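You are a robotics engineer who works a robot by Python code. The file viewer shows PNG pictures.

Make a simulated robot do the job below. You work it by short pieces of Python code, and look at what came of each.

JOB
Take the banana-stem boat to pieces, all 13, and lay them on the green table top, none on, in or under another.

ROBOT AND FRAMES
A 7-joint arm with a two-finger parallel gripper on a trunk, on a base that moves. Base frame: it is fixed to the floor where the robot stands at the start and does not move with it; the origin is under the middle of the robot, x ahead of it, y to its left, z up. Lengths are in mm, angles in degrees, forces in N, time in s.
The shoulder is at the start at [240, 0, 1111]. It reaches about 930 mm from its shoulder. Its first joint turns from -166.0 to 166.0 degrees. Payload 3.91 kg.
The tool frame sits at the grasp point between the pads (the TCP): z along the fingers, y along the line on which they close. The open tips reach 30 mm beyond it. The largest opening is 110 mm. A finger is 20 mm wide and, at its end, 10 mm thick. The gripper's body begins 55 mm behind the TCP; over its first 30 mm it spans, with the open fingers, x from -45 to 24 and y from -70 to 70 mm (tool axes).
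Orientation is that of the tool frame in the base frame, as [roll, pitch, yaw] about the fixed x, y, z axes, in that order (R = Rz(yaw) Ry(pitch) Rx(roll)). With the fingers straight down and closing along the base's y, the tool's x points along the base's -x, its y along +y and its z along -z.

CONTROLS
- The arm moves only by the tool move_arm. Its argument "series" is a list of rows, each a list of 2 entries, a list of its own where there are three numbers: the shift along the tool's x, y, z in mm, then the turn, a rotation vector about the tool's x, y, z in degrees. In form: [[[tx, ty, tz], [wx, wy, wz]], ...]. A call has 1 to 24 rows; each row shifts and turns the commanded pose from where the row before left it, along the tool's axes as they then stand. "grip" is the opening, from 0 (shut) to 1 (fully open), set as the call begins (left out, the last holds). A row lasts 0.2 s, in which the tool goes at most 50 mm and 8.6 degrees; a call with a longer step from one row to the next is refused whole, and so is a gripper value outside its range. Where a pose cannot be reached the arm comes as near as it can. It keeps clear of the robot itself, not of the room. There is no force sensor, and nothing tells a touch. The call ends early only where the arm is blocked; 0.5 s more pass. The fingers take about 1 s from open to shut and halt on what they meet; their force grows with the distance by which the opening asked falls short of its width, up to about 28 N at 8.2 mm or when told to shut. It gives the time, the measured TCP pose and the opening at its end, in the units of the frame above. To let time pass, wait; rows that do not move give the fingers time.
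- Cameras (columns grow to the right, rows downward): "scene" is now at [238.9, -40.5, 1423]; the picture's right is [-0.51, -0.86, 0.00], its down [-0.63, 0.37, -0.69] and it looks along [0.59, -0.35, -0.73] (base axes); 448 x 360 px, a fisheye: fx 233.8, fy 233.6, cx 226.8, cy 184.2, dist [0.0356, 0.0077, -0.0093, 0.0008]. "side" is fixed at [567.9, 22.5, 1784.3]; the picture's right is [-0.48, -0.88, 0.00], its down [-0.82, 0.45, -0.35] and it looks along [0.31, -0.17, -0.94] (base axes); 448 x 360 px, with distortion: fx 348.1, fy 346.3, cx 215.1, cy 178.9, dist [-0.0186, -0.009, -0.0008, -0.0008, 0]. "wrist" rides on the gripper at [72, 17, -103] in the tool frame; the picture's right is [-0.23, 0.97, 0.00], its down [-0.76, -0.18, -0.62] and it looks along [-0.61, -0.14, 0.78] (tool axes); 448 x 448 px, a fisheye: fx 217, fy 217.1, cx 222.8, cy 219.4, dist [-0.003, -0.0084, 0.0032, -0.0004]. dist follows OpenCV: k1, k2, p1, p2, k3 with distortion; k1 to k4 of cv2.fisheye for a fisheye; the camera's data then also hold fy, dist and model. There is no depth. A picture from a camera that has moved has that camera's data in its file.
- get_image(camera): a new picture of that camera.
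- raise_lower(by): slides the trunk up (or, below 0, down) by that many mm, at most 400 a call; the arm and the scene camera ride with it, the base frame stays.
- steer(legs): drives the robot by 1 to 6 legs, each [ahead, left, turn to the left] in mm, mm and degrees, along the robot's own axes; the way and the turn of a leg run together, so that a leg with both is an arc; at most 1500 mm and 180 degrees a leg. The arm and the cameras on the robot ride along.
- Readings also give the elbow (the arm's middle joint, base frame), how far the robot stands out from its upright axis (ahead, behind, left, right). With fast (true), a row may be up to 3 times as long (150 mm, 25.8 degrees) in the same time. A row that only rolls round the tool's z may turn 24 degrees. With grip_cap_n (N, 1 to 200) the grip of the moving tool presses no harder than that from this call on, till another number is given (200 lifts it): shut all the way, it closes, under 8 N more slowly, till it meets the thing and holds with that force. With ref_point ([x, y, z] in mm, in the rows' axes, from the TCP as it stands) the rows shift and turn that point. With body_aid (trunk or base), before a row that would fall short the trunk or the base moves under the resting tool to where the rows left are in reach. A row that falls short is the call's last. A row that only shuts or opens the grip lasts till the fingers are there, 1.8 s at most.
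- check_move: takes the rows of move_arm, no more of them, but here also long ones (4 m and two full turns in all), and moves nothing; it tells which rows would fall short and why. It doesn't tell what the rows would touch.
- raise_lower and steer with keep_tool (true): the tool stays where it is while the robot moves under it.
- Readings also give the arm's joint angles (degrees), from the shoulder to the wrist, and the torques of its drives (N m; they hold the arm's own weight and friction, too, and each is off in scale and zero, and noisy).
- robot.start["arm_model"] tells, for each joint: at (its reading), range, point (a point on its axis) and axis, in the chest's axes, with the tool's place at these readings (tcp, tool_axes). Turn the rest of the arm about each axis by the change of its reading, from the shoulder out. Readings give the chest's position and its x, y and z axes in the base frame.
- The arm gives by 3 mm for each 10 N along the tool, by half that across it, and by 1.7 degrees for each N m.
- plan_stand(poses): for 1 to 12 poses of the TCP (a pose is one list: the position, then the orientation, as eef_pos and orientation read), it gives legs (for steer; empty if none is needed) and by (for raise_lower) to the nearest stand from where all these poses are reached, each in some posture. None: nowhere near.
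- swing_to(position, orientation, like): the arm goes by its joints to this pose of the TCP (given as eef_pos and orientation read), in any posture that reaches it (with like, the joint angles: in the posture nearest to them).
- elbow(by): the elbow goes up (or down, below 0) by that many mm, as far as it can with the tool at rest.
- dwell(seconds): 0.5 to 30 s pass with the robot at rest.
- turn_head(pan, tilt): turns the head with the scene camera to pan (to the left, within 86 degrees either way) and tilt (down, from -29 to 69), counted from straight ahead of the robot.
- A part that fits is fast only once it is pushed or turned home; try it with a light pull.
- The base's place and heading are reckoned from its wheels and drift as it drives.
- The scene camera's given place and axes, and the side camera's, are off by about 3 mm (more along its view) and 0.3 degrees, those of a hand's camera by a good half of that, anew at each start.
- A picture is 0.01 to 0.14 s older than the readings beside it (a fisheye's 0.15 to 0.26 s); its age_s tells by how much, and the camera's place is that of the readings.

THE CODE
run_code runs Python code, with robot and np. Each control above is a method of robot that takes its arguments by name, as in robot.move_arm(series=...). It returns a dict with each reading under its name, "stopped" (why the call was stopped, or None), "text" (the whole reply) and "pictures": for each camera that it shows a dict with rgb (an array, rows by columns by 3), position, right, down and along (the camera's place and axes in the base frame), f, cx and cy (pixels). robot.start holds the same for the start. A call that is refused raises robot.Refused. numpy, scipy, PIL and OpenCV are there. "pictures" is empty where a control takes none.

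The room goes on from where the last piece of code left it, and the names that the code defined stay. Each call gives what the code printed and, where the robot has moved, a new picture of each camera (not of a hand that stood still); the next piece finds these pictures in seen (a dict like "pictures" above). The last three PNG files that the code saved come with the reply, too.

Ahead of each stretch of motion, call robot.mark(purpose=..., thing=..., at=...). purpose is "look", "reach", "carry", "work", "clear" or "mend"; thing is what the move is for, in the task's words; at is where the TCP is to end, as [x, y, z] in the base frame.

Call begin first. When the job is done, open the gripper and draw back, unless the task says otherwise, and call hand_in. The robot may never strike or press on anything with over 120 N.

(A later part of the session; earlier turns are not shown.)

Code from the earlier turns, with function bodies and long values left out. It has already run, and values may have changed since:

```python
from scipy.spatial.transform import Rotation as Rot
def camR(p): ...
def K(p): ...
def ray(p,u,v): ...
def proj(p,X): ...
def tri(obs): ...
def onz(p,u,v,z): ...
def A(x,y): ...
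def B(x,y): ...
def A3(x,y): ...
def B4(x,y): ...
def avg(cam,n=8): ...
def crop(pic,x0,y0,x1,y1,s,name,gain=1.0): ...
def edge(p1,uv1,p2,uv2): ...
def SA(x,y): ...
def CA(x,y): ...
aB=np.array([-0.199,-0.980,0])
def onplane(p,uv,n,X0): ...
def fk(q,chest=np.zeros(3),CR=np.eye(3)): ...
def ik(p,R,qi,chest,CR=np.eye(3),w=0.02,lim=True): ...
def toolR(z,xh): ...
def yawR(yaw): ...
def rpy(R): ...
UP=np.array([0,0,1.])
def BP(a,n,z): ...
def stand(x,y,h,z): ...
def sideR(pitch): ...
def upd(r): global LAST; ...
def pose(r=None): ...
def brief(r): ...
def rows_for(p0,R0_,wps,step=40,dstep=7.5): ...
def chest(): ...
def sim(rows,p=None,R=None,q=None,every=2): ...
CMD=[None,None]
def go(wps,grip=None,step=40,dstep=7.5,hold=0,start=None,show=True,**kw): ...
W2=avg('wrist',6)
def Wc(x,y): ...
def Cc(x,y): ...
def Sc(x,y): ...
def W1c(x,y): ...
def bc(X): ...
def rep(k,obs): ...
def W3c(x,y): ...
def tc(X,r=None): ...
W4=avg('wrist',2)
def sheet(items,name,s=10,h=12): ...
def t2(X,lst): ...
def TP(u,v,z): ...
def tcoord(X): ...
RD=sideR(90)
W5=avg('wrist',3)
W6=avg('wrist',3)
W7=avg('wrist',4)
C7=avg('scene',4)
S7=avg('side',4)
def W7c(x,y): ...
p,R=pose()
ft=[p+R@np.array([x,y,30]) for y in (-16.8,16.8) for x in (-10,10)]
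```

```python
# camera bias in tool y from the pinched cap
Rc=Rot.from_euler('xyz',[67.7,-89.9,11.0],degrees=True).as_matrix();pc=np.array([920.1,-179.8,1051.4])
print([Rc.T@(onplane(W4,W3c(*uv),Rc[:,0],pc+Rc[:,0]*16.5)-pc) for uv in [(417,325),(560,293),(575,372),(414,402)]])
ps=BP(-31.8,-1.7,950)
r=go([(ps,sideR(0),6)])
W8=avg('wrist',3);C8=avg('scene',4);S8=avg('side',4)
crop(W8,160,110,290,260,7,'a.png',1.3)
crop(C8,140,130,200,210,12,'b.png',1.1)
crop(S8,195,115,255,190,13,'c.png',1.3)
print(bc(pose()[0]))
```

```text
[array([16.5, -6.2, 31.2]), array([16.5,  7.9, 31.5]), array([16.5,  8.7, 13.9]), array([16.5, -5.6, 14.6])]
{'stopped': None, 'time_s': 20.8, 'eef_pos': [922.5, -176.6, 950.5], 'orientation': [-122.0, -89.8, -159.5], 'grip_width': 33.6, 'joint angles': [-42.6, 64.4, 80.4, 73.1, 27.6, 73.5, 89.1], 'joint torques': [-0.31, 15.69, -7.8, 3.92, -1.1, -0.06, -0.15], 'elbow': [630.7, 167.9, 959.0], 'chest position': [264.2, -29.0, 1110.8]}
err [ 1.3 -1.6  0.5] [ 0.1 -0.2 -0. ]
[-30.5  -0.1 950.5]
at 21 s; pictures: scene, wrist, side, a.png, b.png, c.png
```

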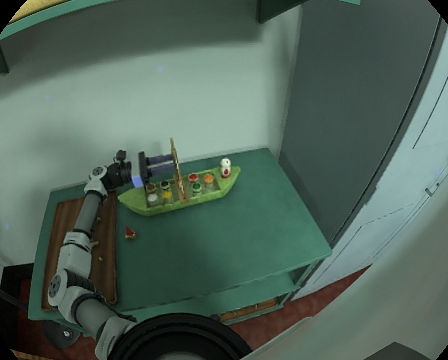

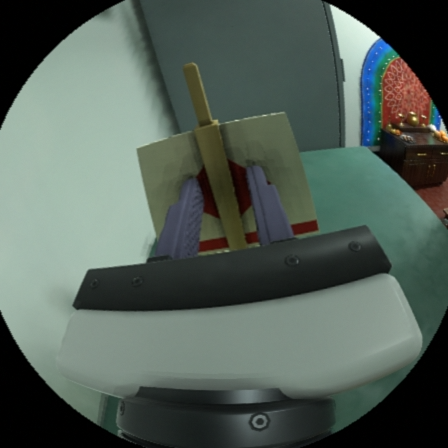

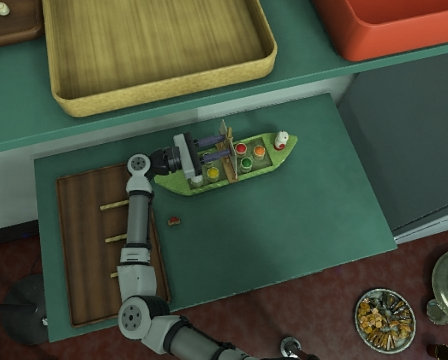

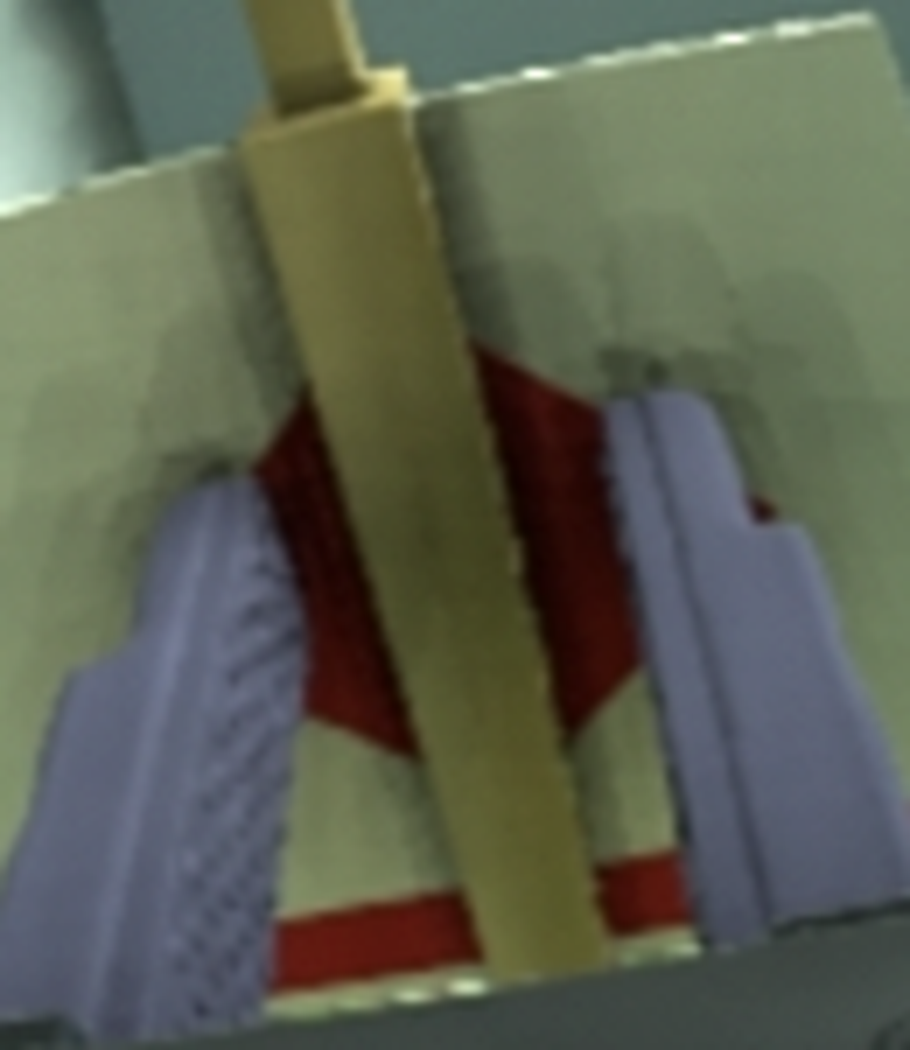

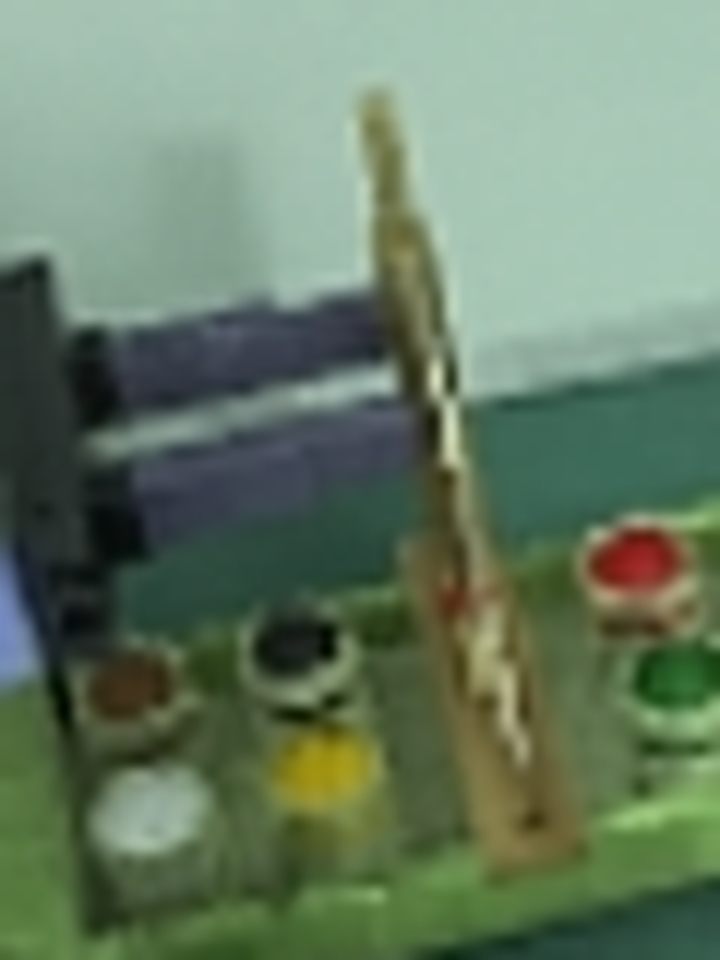

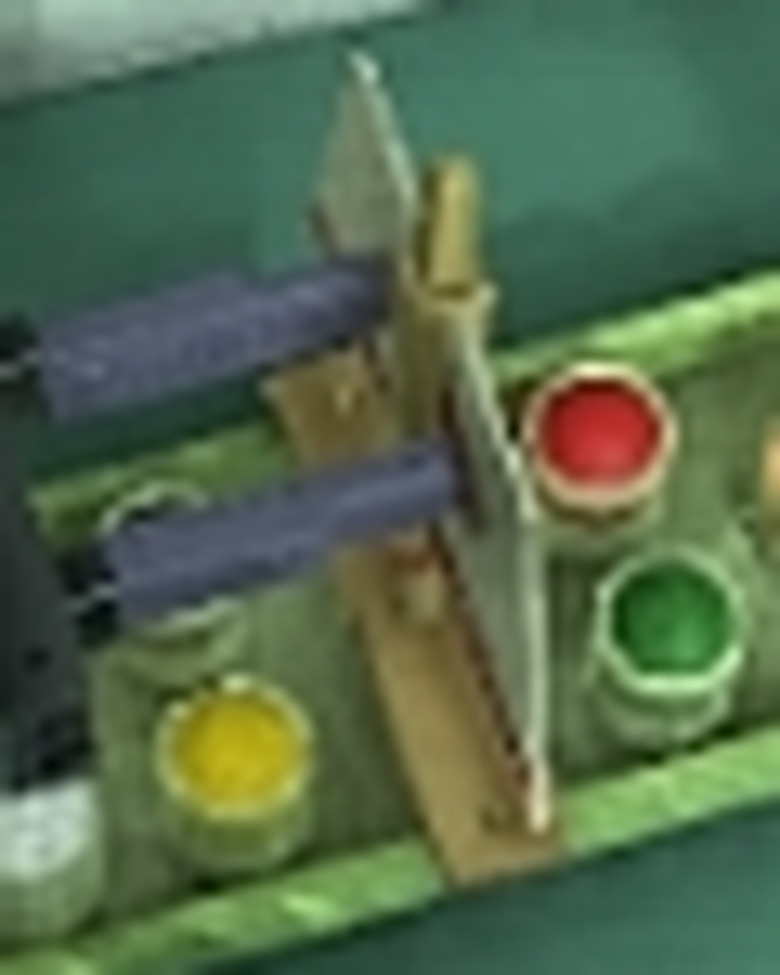

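```python
def W8c(x,y): return (160+x/7-.5,110+y/7-.5)
p,R=pose()
for zz in (22,24,26):
    print(zz,[tc(onplane(W8,W8c(*uv),R[:,2],p+R[:,2]*zz)) for uv in [(246,146),(403,108),(372,580),(520,560),(480,955),(600,925)]])
for zz in (29,30,31,32,33):
    X=onplane(W8,W8c(876,14),R[:,2],p+R[:,2]*zz);X2=onplane(W8,W8c(778,514),R[:,2],p+R[:,2]*zz);print(zz,bc(X),bc(X2))
X=rep('NT',[(W7,W7c(708,265)),(W8,W8c(876,14))]);print(tc(X))
X=rep('NT',[(W2,Wc(858,395)),(W8,W8c(876,14))]);print(tc(X))
X=rep('dia',[(W2,Wc(750,626)),(W8,W8c(778,514))]);print(tc(X))
```

```text
22 [array([42.9, -5.2, 22. ]), array([42.9,  8.4, 22. ]), array([-1.9, -5.7, 22. ]), array([-2.9,  8.8, 22. ]), array([-55.1,  -6.5,  22. ]), array([-53.5,   8.3,  22. ])]
24 [array([42.5, -5.6, 24. ]), array([42.5,  8.3, 24. ]), array([-3. , -6.1, 24. ]), array([-4.1,  8.7, 24. ]), array([-57.1,  -6.9,  24. ]), array([-55.5,   8.1,  24. ])]
26 [array([42., -6., 26.]), array([42. ,  8.1, 26. ]), array([-4.2, -6.5, 26. ]), array([-5.3,  8.5, 26. ]), array([-59.1,  -7.3,  26. ]), array([-57.4,   8. ,  26. ])]
29 [ -1.4 -50.9 992.4] [ -1.5 -35.2 943. ]
30 [ -0.4 -51.2 992.2] [ -0.5 -35.3 942.4]
31 [  0.6 -51.4 992. ] [  0.5 -35.4 941.8]
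32 [  1.6 -51.7 991.8] [  1.5 -35.6 941.3]
33 [  2.6 -51.9 991.5] [  2.5 -35.7 940.7]
NT             [ 854.3 -220.8  986.6] boat [ 26.4 -58.1 986.6] [0.8 0.8]
[36.3 57.9 56.9]
NT             [ 864.9 -197.   991.8] boat [  1.  -52.4 991.8] [0.8 1.4]
[41.5 52.2 31.4]
dia            [ 882.  -198.6  942.7] boat [ -0.9 -35.3 942.7] [0.  0.1]
[-7.7 35.3 29.6]
at 21 s; pictures: none, as the robot has not moved
```

```python
r=go([],grip=0,hold=1)
robot.mark(purpose='work',thing='sail of the boat',at=[float(x) for x in ps+UP*175])
r=go([(ps+UP*8,sideR(0),4),(ps+UP*40,sideR(0),8)])
W9=avg('wrist',2);C9=avg('scene',4);S9=avg('side',4)
crop(W9,100,40,360,300,4,'a.png',1.2)
crop(C9,110,110,250,225,9,'b.png',1.1)
crop(S9,150,105,305,205,8,'c.png',1.3)
print(bc(pose()[0]))
```

```text
{'stopped': None, 'time_s': 21.5, 'eef_pos': [922.5, -176.6, 950.5], 'orientation': [-120.7, -89.7, -160.7], 'grip_width': 14.3, 'joint angles': [-42.6, 64.4, 80.4, 73.1, 27.6, 73.5, 89.1], 'joint torques': [0.09, 16.02, -7.87, 3.96, -1.06, -0.03, -0.14], 'elbow': [630.7, 167.9, 959.0], 'chest position': [264.2, -28.9, 1110.8]}
err [ 1.3 -1.6  0.5] [ 0.1 -0.3  0.1]
{'stopped': None, 'time_s': 23.2, 'eef_pos': [920.9, -175.6, 991.3], 'orientation': [-124.3, -89.8, -157.1], 'grip_width': 14.2, 'joint angles': [-42.9, 66.9, 78.5, 75.7, 26.9, 72.2, 85.3], 'joint torques': [0.38, 16.23, -8.19, 3.69, -1.15, -0.19, -0.17], 'elbow': [631.8, 172.2, 976.2], 'chest position': [264.2, -28.9, 1110.7]}
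err [-0.3 -0.6  1.3] [ 0.1 -0.2  0.1]
[-31.2  -1.8 991.3]
at 23 s; pictures: scene, wrist, side, a.png, b.png, c.png
```

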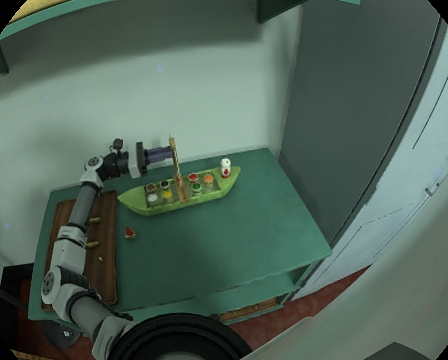

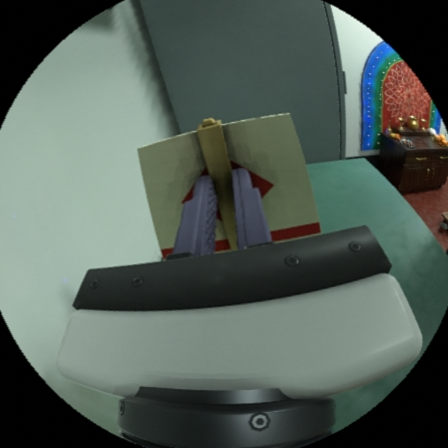

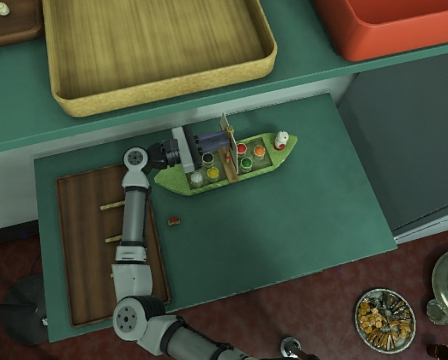

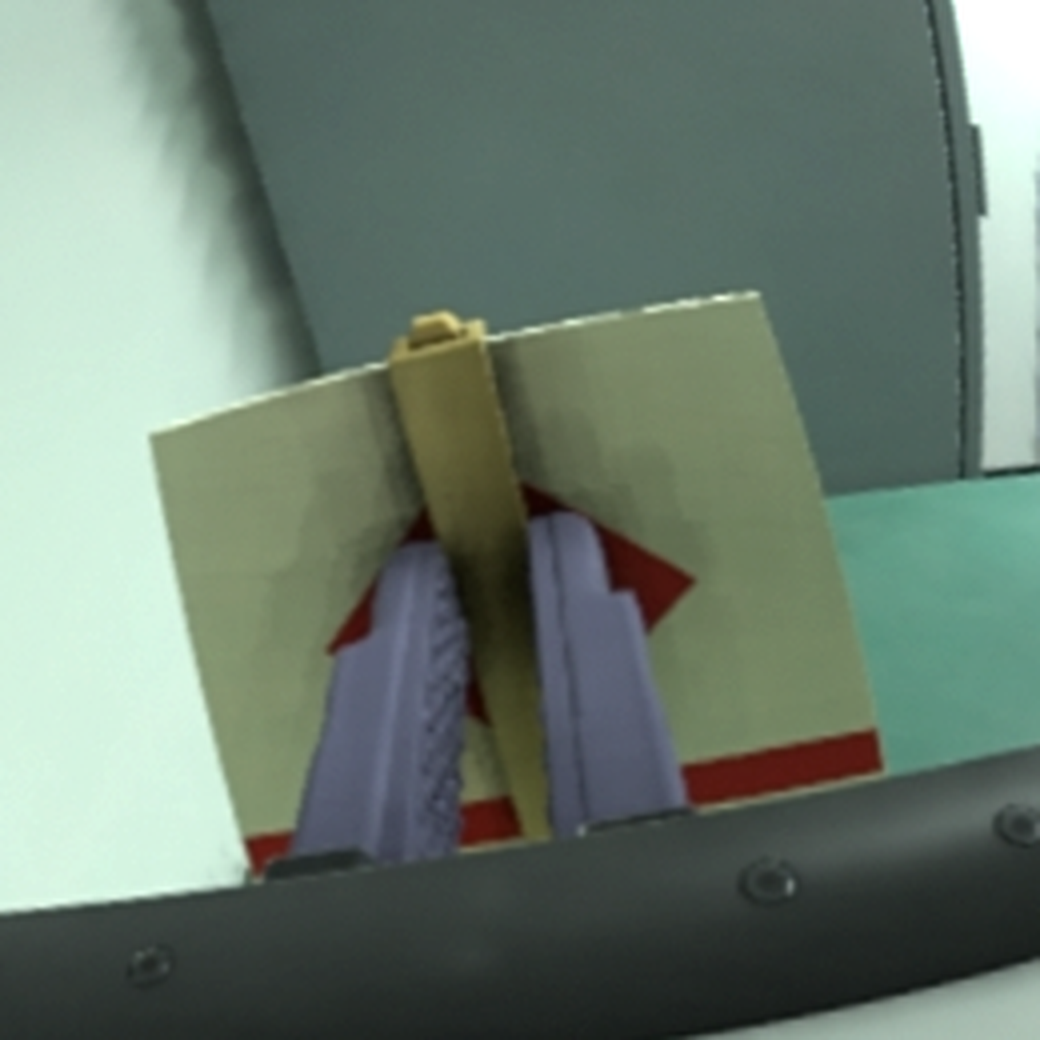

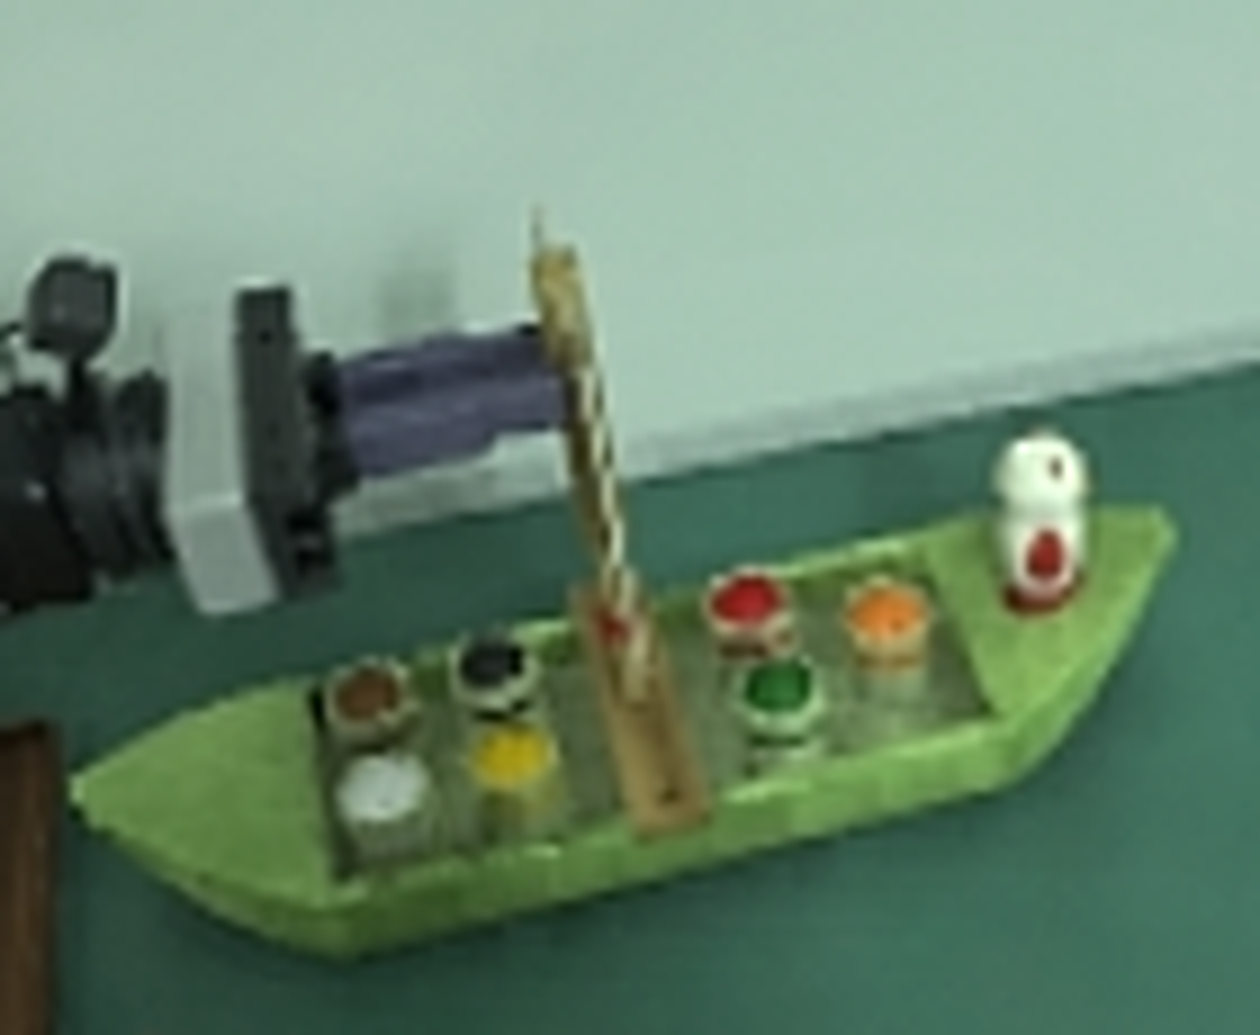

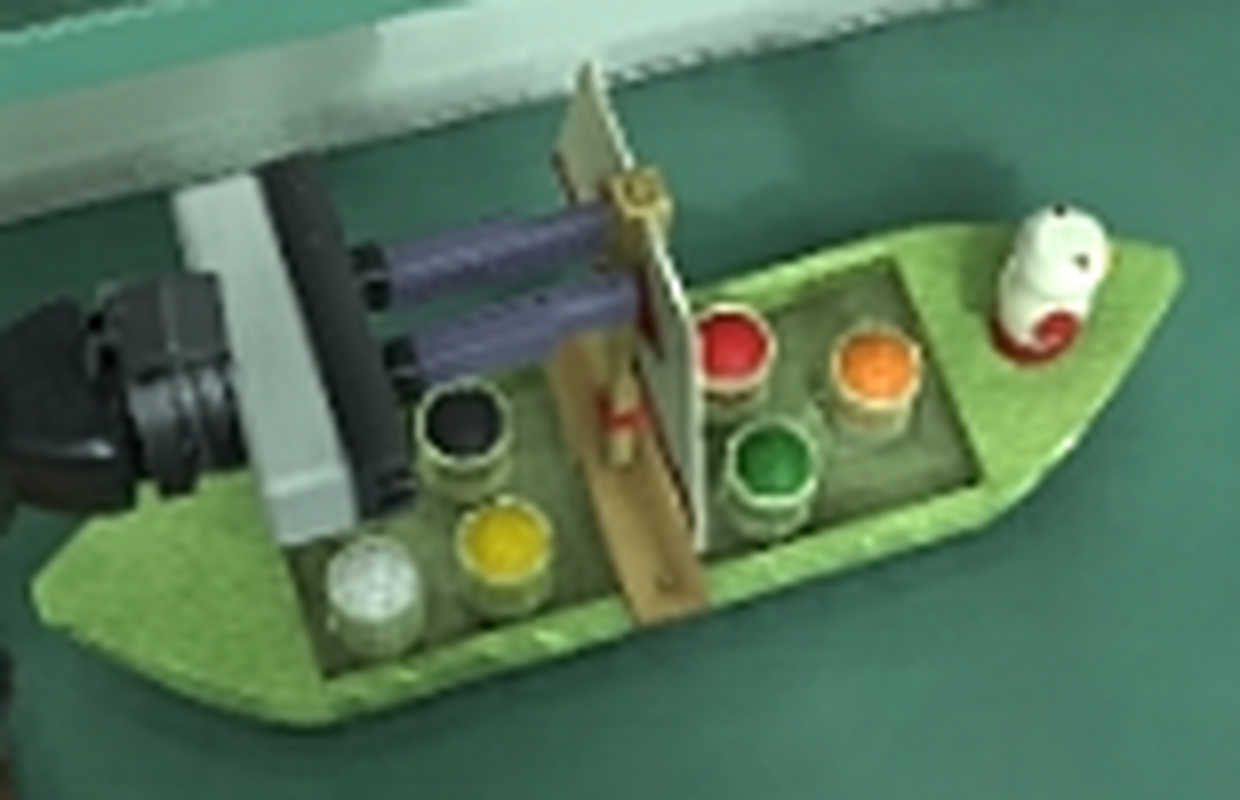

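```python
r=go([(ps+UP*150,sideR(0),14),(ps+UP*182,sideR(0),16)])
C10=avg('scene',3);crop(C10,110,70,250,225,7,'b.png',1.1)
wps=[(TP(820,-90,1125),sideR(20)),(TP(700,-160,920),sideR(80)),(TP(690,-165,832),RD,25)]
rows=rows_for(*CMD,wps);print(len(rows));sim(rows);print(robot.check_move(series=rows)['text'])
```

```text
{'stopped': None, 'time_s': 25.6, 'eef_pos': [920.9, -173.8, 1133.1], 'orientation': [-132.0, -89.9, -149.3], 'grip_width': 14.2, 'joint angles': [-42.7, 78.5, 72.2, 79.2, 20.9, 69.6, 74.2], 'joint torques': [-0.12, 16.48, -8.68, 2.59, -1.12, -0.37, -0.1], 'elbow': [649.0, 188.0, 1049.6], 'chest position': [264.2, -28.9, 1110.4]}
err [-0.3  1.2  1.1] [ 0.1 -0.1  0.2]
16
1 [ 868.8 -143.2 1129.5] q [-52.5  82.8  74.8  91.5  24.6  68.7  69.2] e 0.0 elb [ 608.5  235.7 1074.7] wr [ 908.3   54.7 1165.4]
3 [ 816.6 -112.7 1126. ] q [-61.7  87.8  75.6 101.9  27.6  69.6  65.1] e 0.0 elb [ 564.4  272.6 1105.4] wr [ 854.3   76.2 1196.3]
5 [ 791.8  -88.4 1074.7] q [-66.8  93.2  80.1 108.2  35.6  70.7  64.4] e 0.0 elb [ 536.8  288.2 1136.6] wr [ 824.6   76.2 1192.5]
7 [ 767.   -64.1 1023.5] q [-70.7  99.1  84.9 115.5  45.   69.6  62.5] e 0.0 elb [ 513.8  295.2 1170.2] wr [ 792.6   65.  1180.7]
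9 [742.2 -39.8 972.2] q [-72.8 105.4  90.6 123.2  56.1  66.7  58.1] e 0.0 elb [ 499.8  292.9 1205.7] wr [ 758.9   45.  1158.1]
11 [717.4 -15.5 920.9] q [-71.7 111.6  98.1 130.9  70.2  63.3  49.1] e 0.0 elb [ 502.1  280.3 1238.6] wr [ 724.1   19.2 1122.9]
13 [713.2 -11.9 876.9] q [-67.6 111.2 105.5 132.4  80.1  60.9  42.7] e 0.0 elb [ 524.2  272.1 1232.1] wr [ 716.5    5.5 1081.2]
15 [709.1  -8.2 832.9] q [-62.7 109.4 113.  132.8  90.6  60.2  35.2] e 0.0 elb [ 550.   262.8 1217.1] wr [ 708.8   -8.4 1037.9]
every row is in reach
at 26 s; pictures: scene, wrist, side, b.png
```

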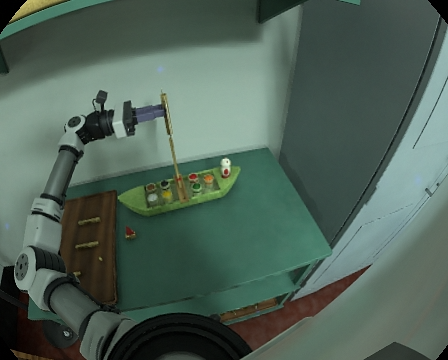

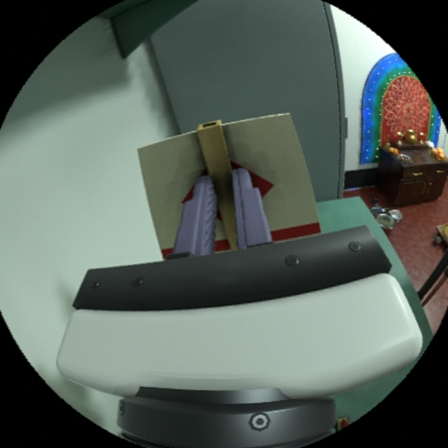

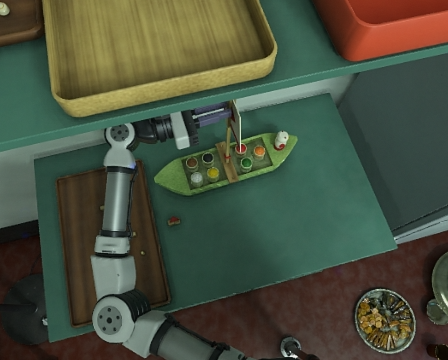

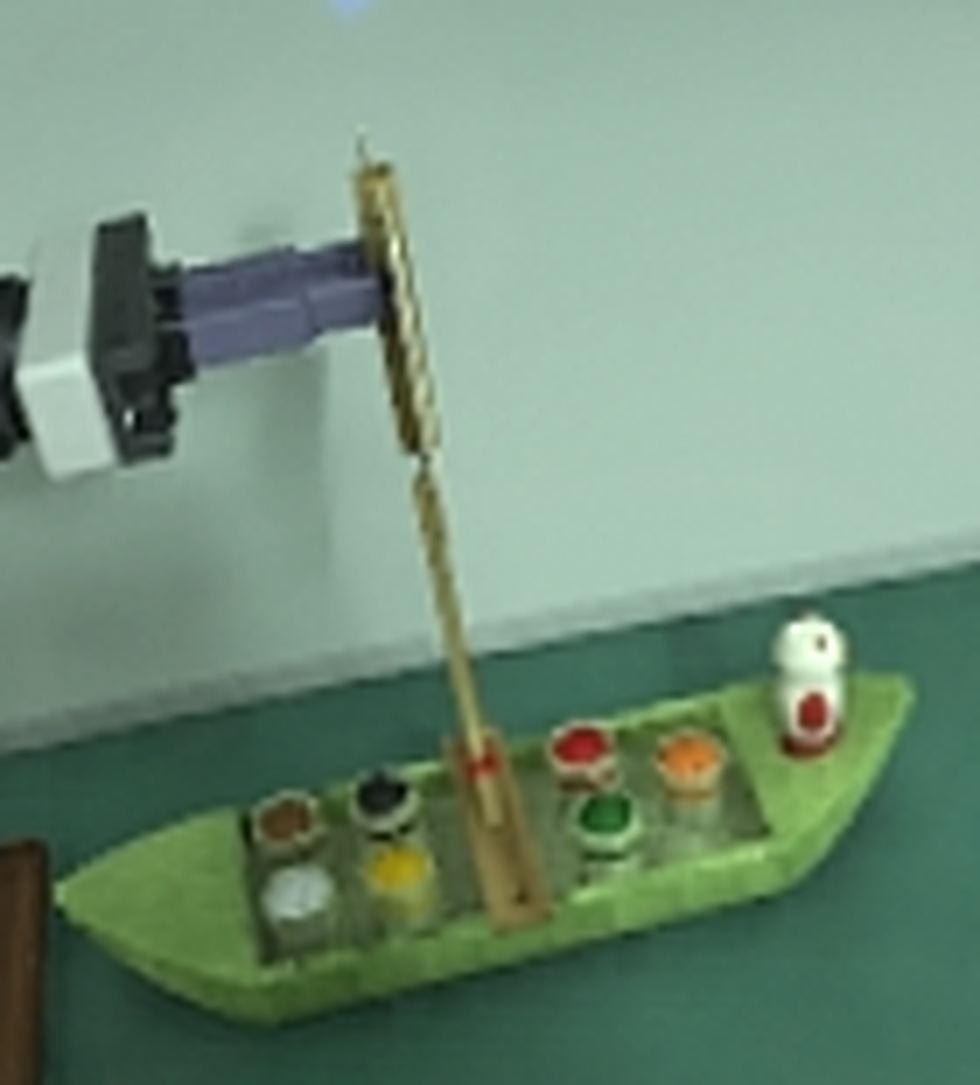

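```python
robot.mark(purpose='carry',thing='sail of the boat',at=[float(x) for x in TP(690,-165,822)])
r=go(wps+[(TP(690,-165,821.5),RD,4)])
W11=avg('wrist',2);C11=avg('scene',4);S11=avg('side',4)
crop(W11,100,40,360,300,4,'a.png',1.4)
crop(C11,90,120,250,310,6,'b.png',1.1)
```

```text
{'stopped': None, 'time_s': 29.8, 'eef_pos': [707.8, -9.5, 821.4], 'orientation': [179.7, 0.0, -101.0], 'grip_width': 14.2, 'joint angles': [-62.5, 107.2, 114.2, 132.4, 92.9, 60.8, 34.2], 'joint torques': [0.52, 11.16, -6.02, 0.21, -0.03, 0.01, -0.16], 'elbow': [549.8, 264.6, 1203.6], 'chest position': [264.2, -28.9, 1110.8]}
err [-1.6 -0.5 -0.1] [0.1 0.3 0.5]
at 30 s; pictures: scene, wrist, side, a.png, b.png
```

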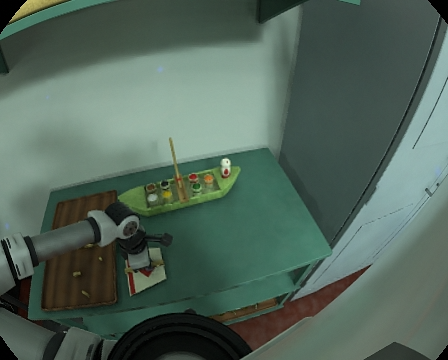

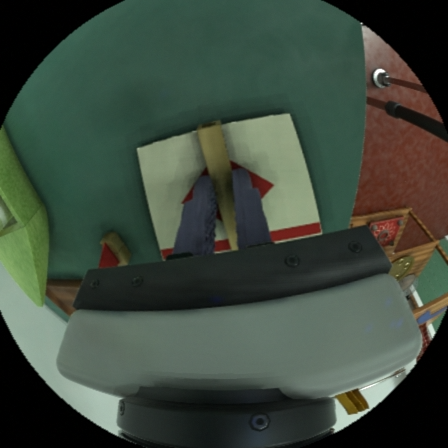

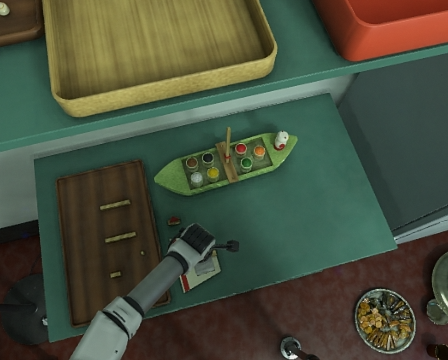

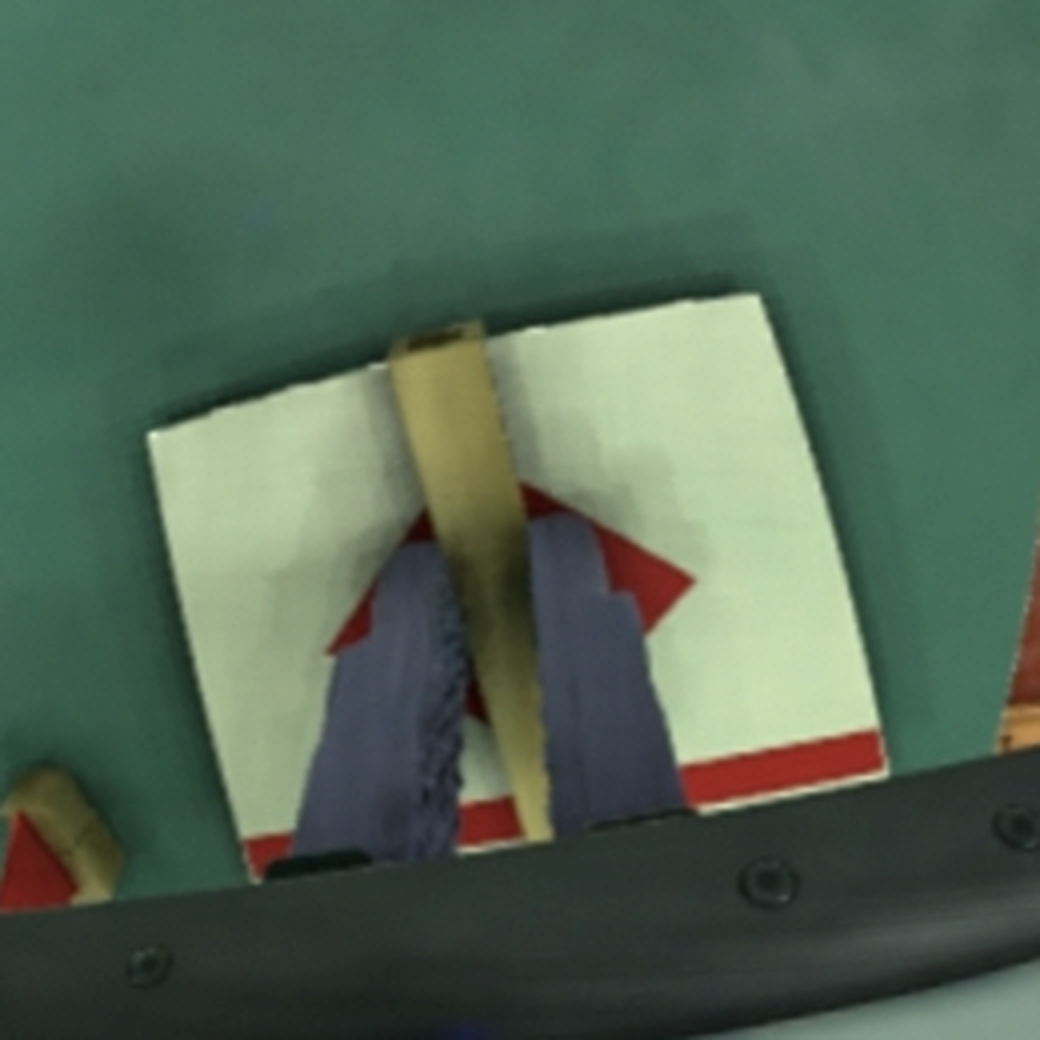

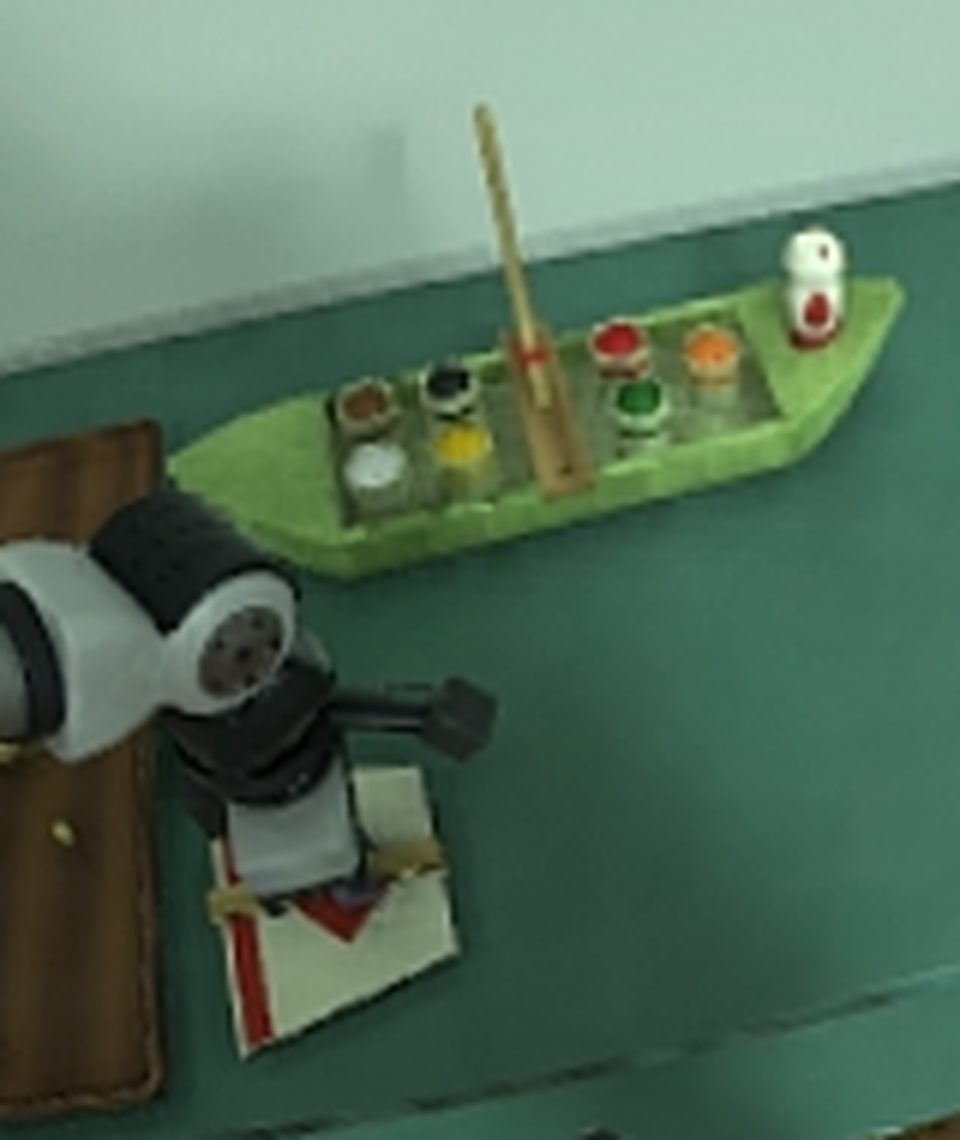

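```python
robot.mark(purpose='clear',thing='sail of the boat',at=[float(x) for x in TP(700,-165,880)])
r=go([(TP(690,-165,820.3),RD)],grip=0.3,hold=2)
robot.mark(purpose='reach',thing='mast of the boat',at=[float(x) for x in BP(-26.5,-1.7,945)])
r=go([(TP(692,-165,850),RD,15),(TP(740,-165,915),sideR(75),40,8),(TP(875,-150,950),sideR(35),40,8),(BP(-65,-1.5,945),sideR(0),40,8),(BP(-27,-1.5,945),sideR(0),10)])
W12=avg('wrist',4);C12=avg('scene',4);S12=avg('side',4)
crop(W12,140,40,320,280,4,'a.png',1.2)
crop(C12,110,130,210,310,6,'b.png',1.1)
crop(S12,180,115,260,195,12,'c.png',1.3)
print(bc(pose()[0]))
```

```text
{'stopped': None, 'time_s': 30.5, 'eef_pos': [708.7, -9.7, 819.2], 'orientation': [179.7, 0.0, -101.1], 'grip_width': 33.1, 'joint angles': [-62.4, 107.1, 114.4, 132.4, 93.1, 60.8, 34.1], 'joint torques': [0.22, 11.1, -6.32, 0.29, 0.05, -0.12, -0.15], 'elbow': [553.0, 265.2, 1201.0], 'chest position': [264.3, -28.9, 1110.7]}
err [-0.7 -0.7 -1.1] [0.1 0.3 0.4]
{'stopped': None, 'time_s': 34.8, 'eef_pos': [919.7, -180.0, 946.3], 'orientation': [79.5, -89.8, -0.6], 'grip_width': 33.1, 'joint angles': [-42.3, 63.3, 80.1, 73.2, 28.6, 73.1, 88.7], 'joint torques': [0.27, 15.52, -7.59, 3.97, -1.03, -0.1, -0.13], 'elbow': [629.1, 164.8, 957.4], 'chest position': [264.0, -29.9, 1112.8]}
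err [-0.7 -0.3  1.3] [0.  0.2 0.4]
[-26.6  -2.1 946.3]
at 35 s; pictures: scene, wrist, side, a.png, b.png, c.png
```

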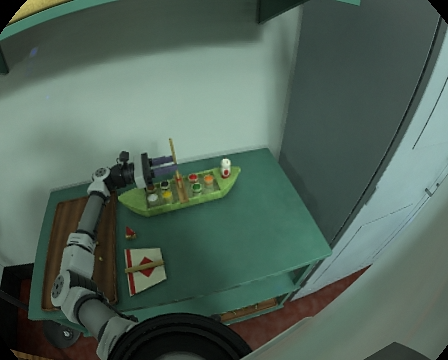

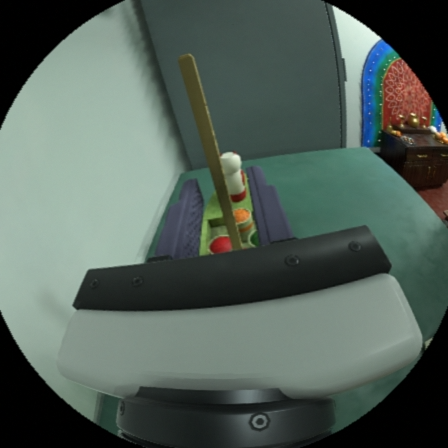

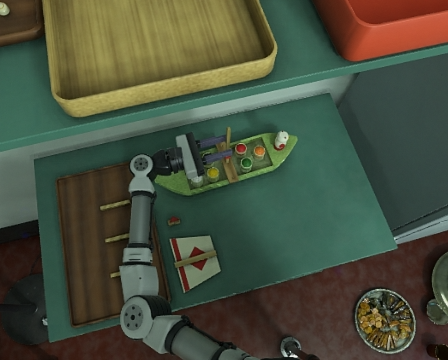

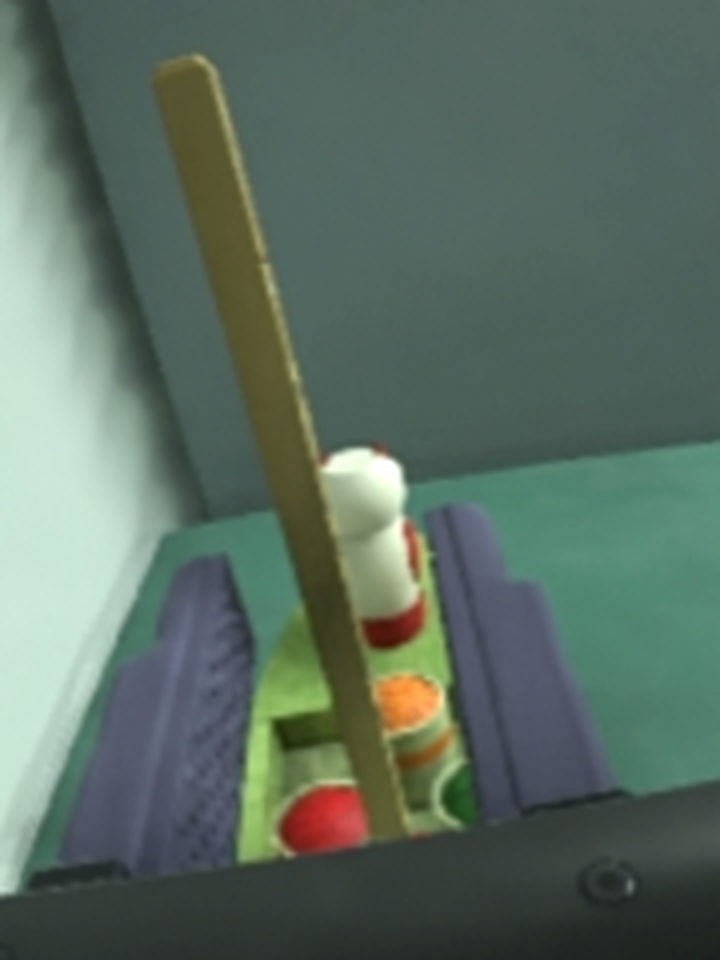

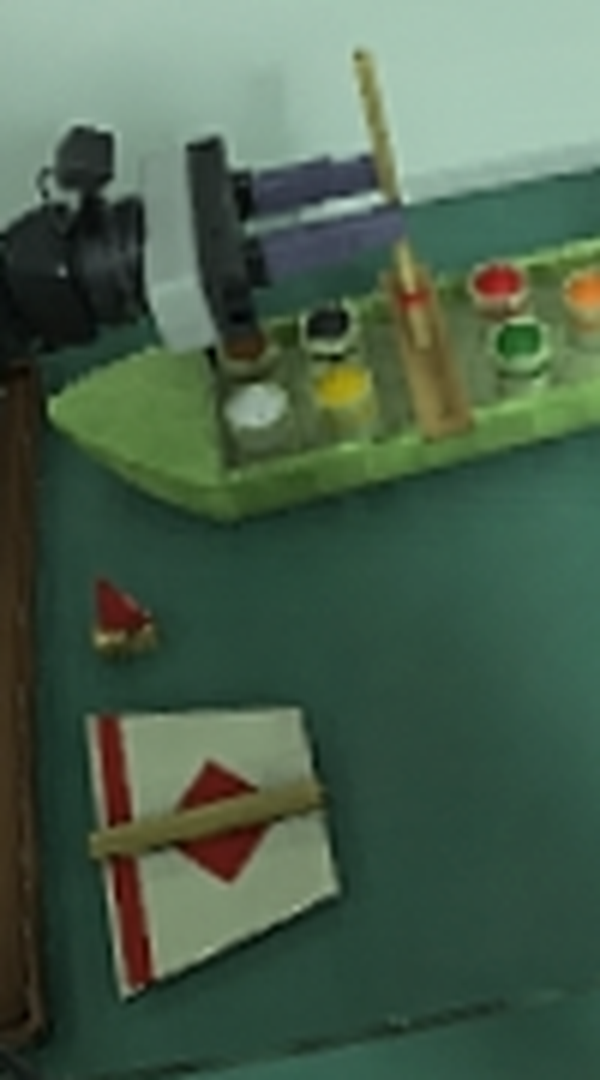

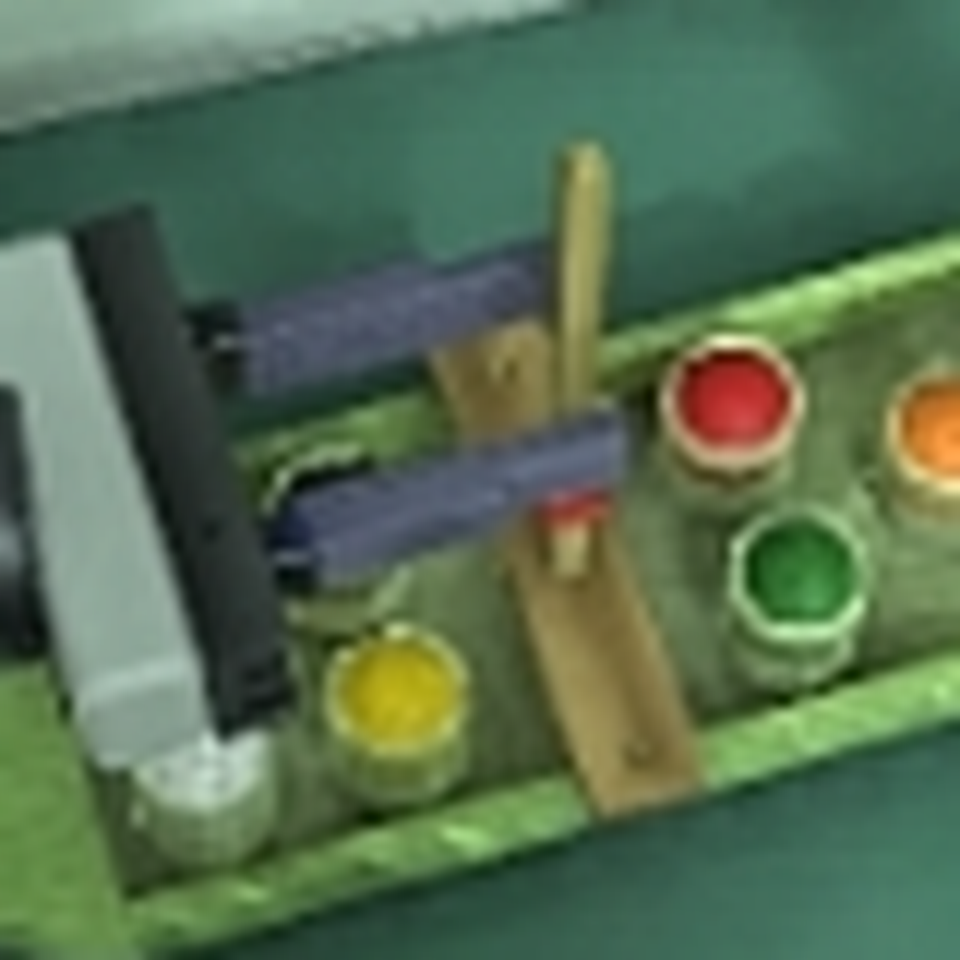

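```python
p,R=pose()
def W12c(x,y): return (140+x/4-.5,40+y/4-.5)
for zz in (22,24,26):
    print(zz,[tc(onplane(W12,W12c(*uv),R[:,2],p+R[:,2]*zz)) for uv in [(152,78),(214,68),(298,600),(346,590),(370,838),(404,830)]])
X=rep('top',[(W12,W12c(183,62)),(S12,(180+586/12-.5,115+152/12-.5))]);print(tc(X))
```

```text
22 [array([86.7, -3.8, 22. ]), array([85.5,  4.6, 22. ]), array([ 0.6, -4.8, 22. ]), array([ 0.7,  3.4, 22. ]), array([-58. ,  -4.4,  22. ]), array([-57.3,   2.9,  22. ])]
24 [array([86.9, -4.1, 24. ]), array([85.7,  4.4, 24. ]), array([-0.5, -5.2, 24. ]), array([-0.4,  3.2, 24. ]), array([-60.1,  -4.8,  24. ]), array([-59.3,   2.6,  24. ])]
26 [array([87.2, -4.5, 26. ]), array([86. ,  4.2, 26. ]), array([-1.6, -5.5, 26. ]), array([-1.6,  3. , 26. ]), array([-62.1,  -5.1,  26. ]), array([-61.4,   2.4,  26. ])]
top            [ 916.5 -206.7 1035.5] boat [   0.2    0.  1035.5] [3.6 0.8]
[89.2 -1.7 26.9]
at 35 s; pictures: none, as the robot has not moved
```

```python
pm=BP(-27,-1.0,945)
r=go([],grip=0,hold=1)
robot.mark(purpose='work',thing='mast of the boat',at=[float(x) for x in pm+UP*75])
r=go([(pm+UP*14,sideR(0),3.5)])
W13=avg('wrist',2);C13=avg('scene',4);S13=avg('side',4)
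crop(W13,140,40,320,280,4,'a.png',1.2)
crop(C13,110,110,250,225,9,'b.png',1.1)
crop(S13,150,105,305,205,8,'c.png',1.3)
print(bc(pose()[0]))
```

```text
{'stopped': None, 'time_s': 35.8, 'eef_pos': [920.2, -180.3, 946.1], 'orientation': [145.7, -90.0, -66.8], 'grip_width': 6.9, 'joint angles': [-42.2, 63.2, 80.0, 73.2, 28.7, 73.0, 89.0], 'joint torques': [0.37, 15.43, -7.89, 3.99, -1.04, 0.04, -0.18], 'elbow': [629.1, 164.8, 957.4], 'chest position': [264.1, -29.9, 1112.8]}
err [-0.2 -0.6  1.1] [ 0.  -0.   0.4]
{'stopped': None, 'time_s': 37.1, 'eef_pos': [921.0, -179.1, 959.3], 'orientation': [-20.7, -89.7, 99.5], 'grip_width': 6.9, 'joint angles': [-42.5, 63.9, 79.3, 74.0, 28.4, 72.9, 87.9], 'joint torques': [-0.12, 16.84, -7.86, 3.78, -1.17, 0.14, -0.32], 'elbow': [627.0, 165.7, 958.1], 'chest position': [264.1, -30.0, 1112.8]}
err [0.1 0.7 0.3] [-0.3 -0.   0.3]
[-27.7  -1.  959.3]
at 37 s; pictures: scene, wrist, side, a.png, b.png, c.png
```

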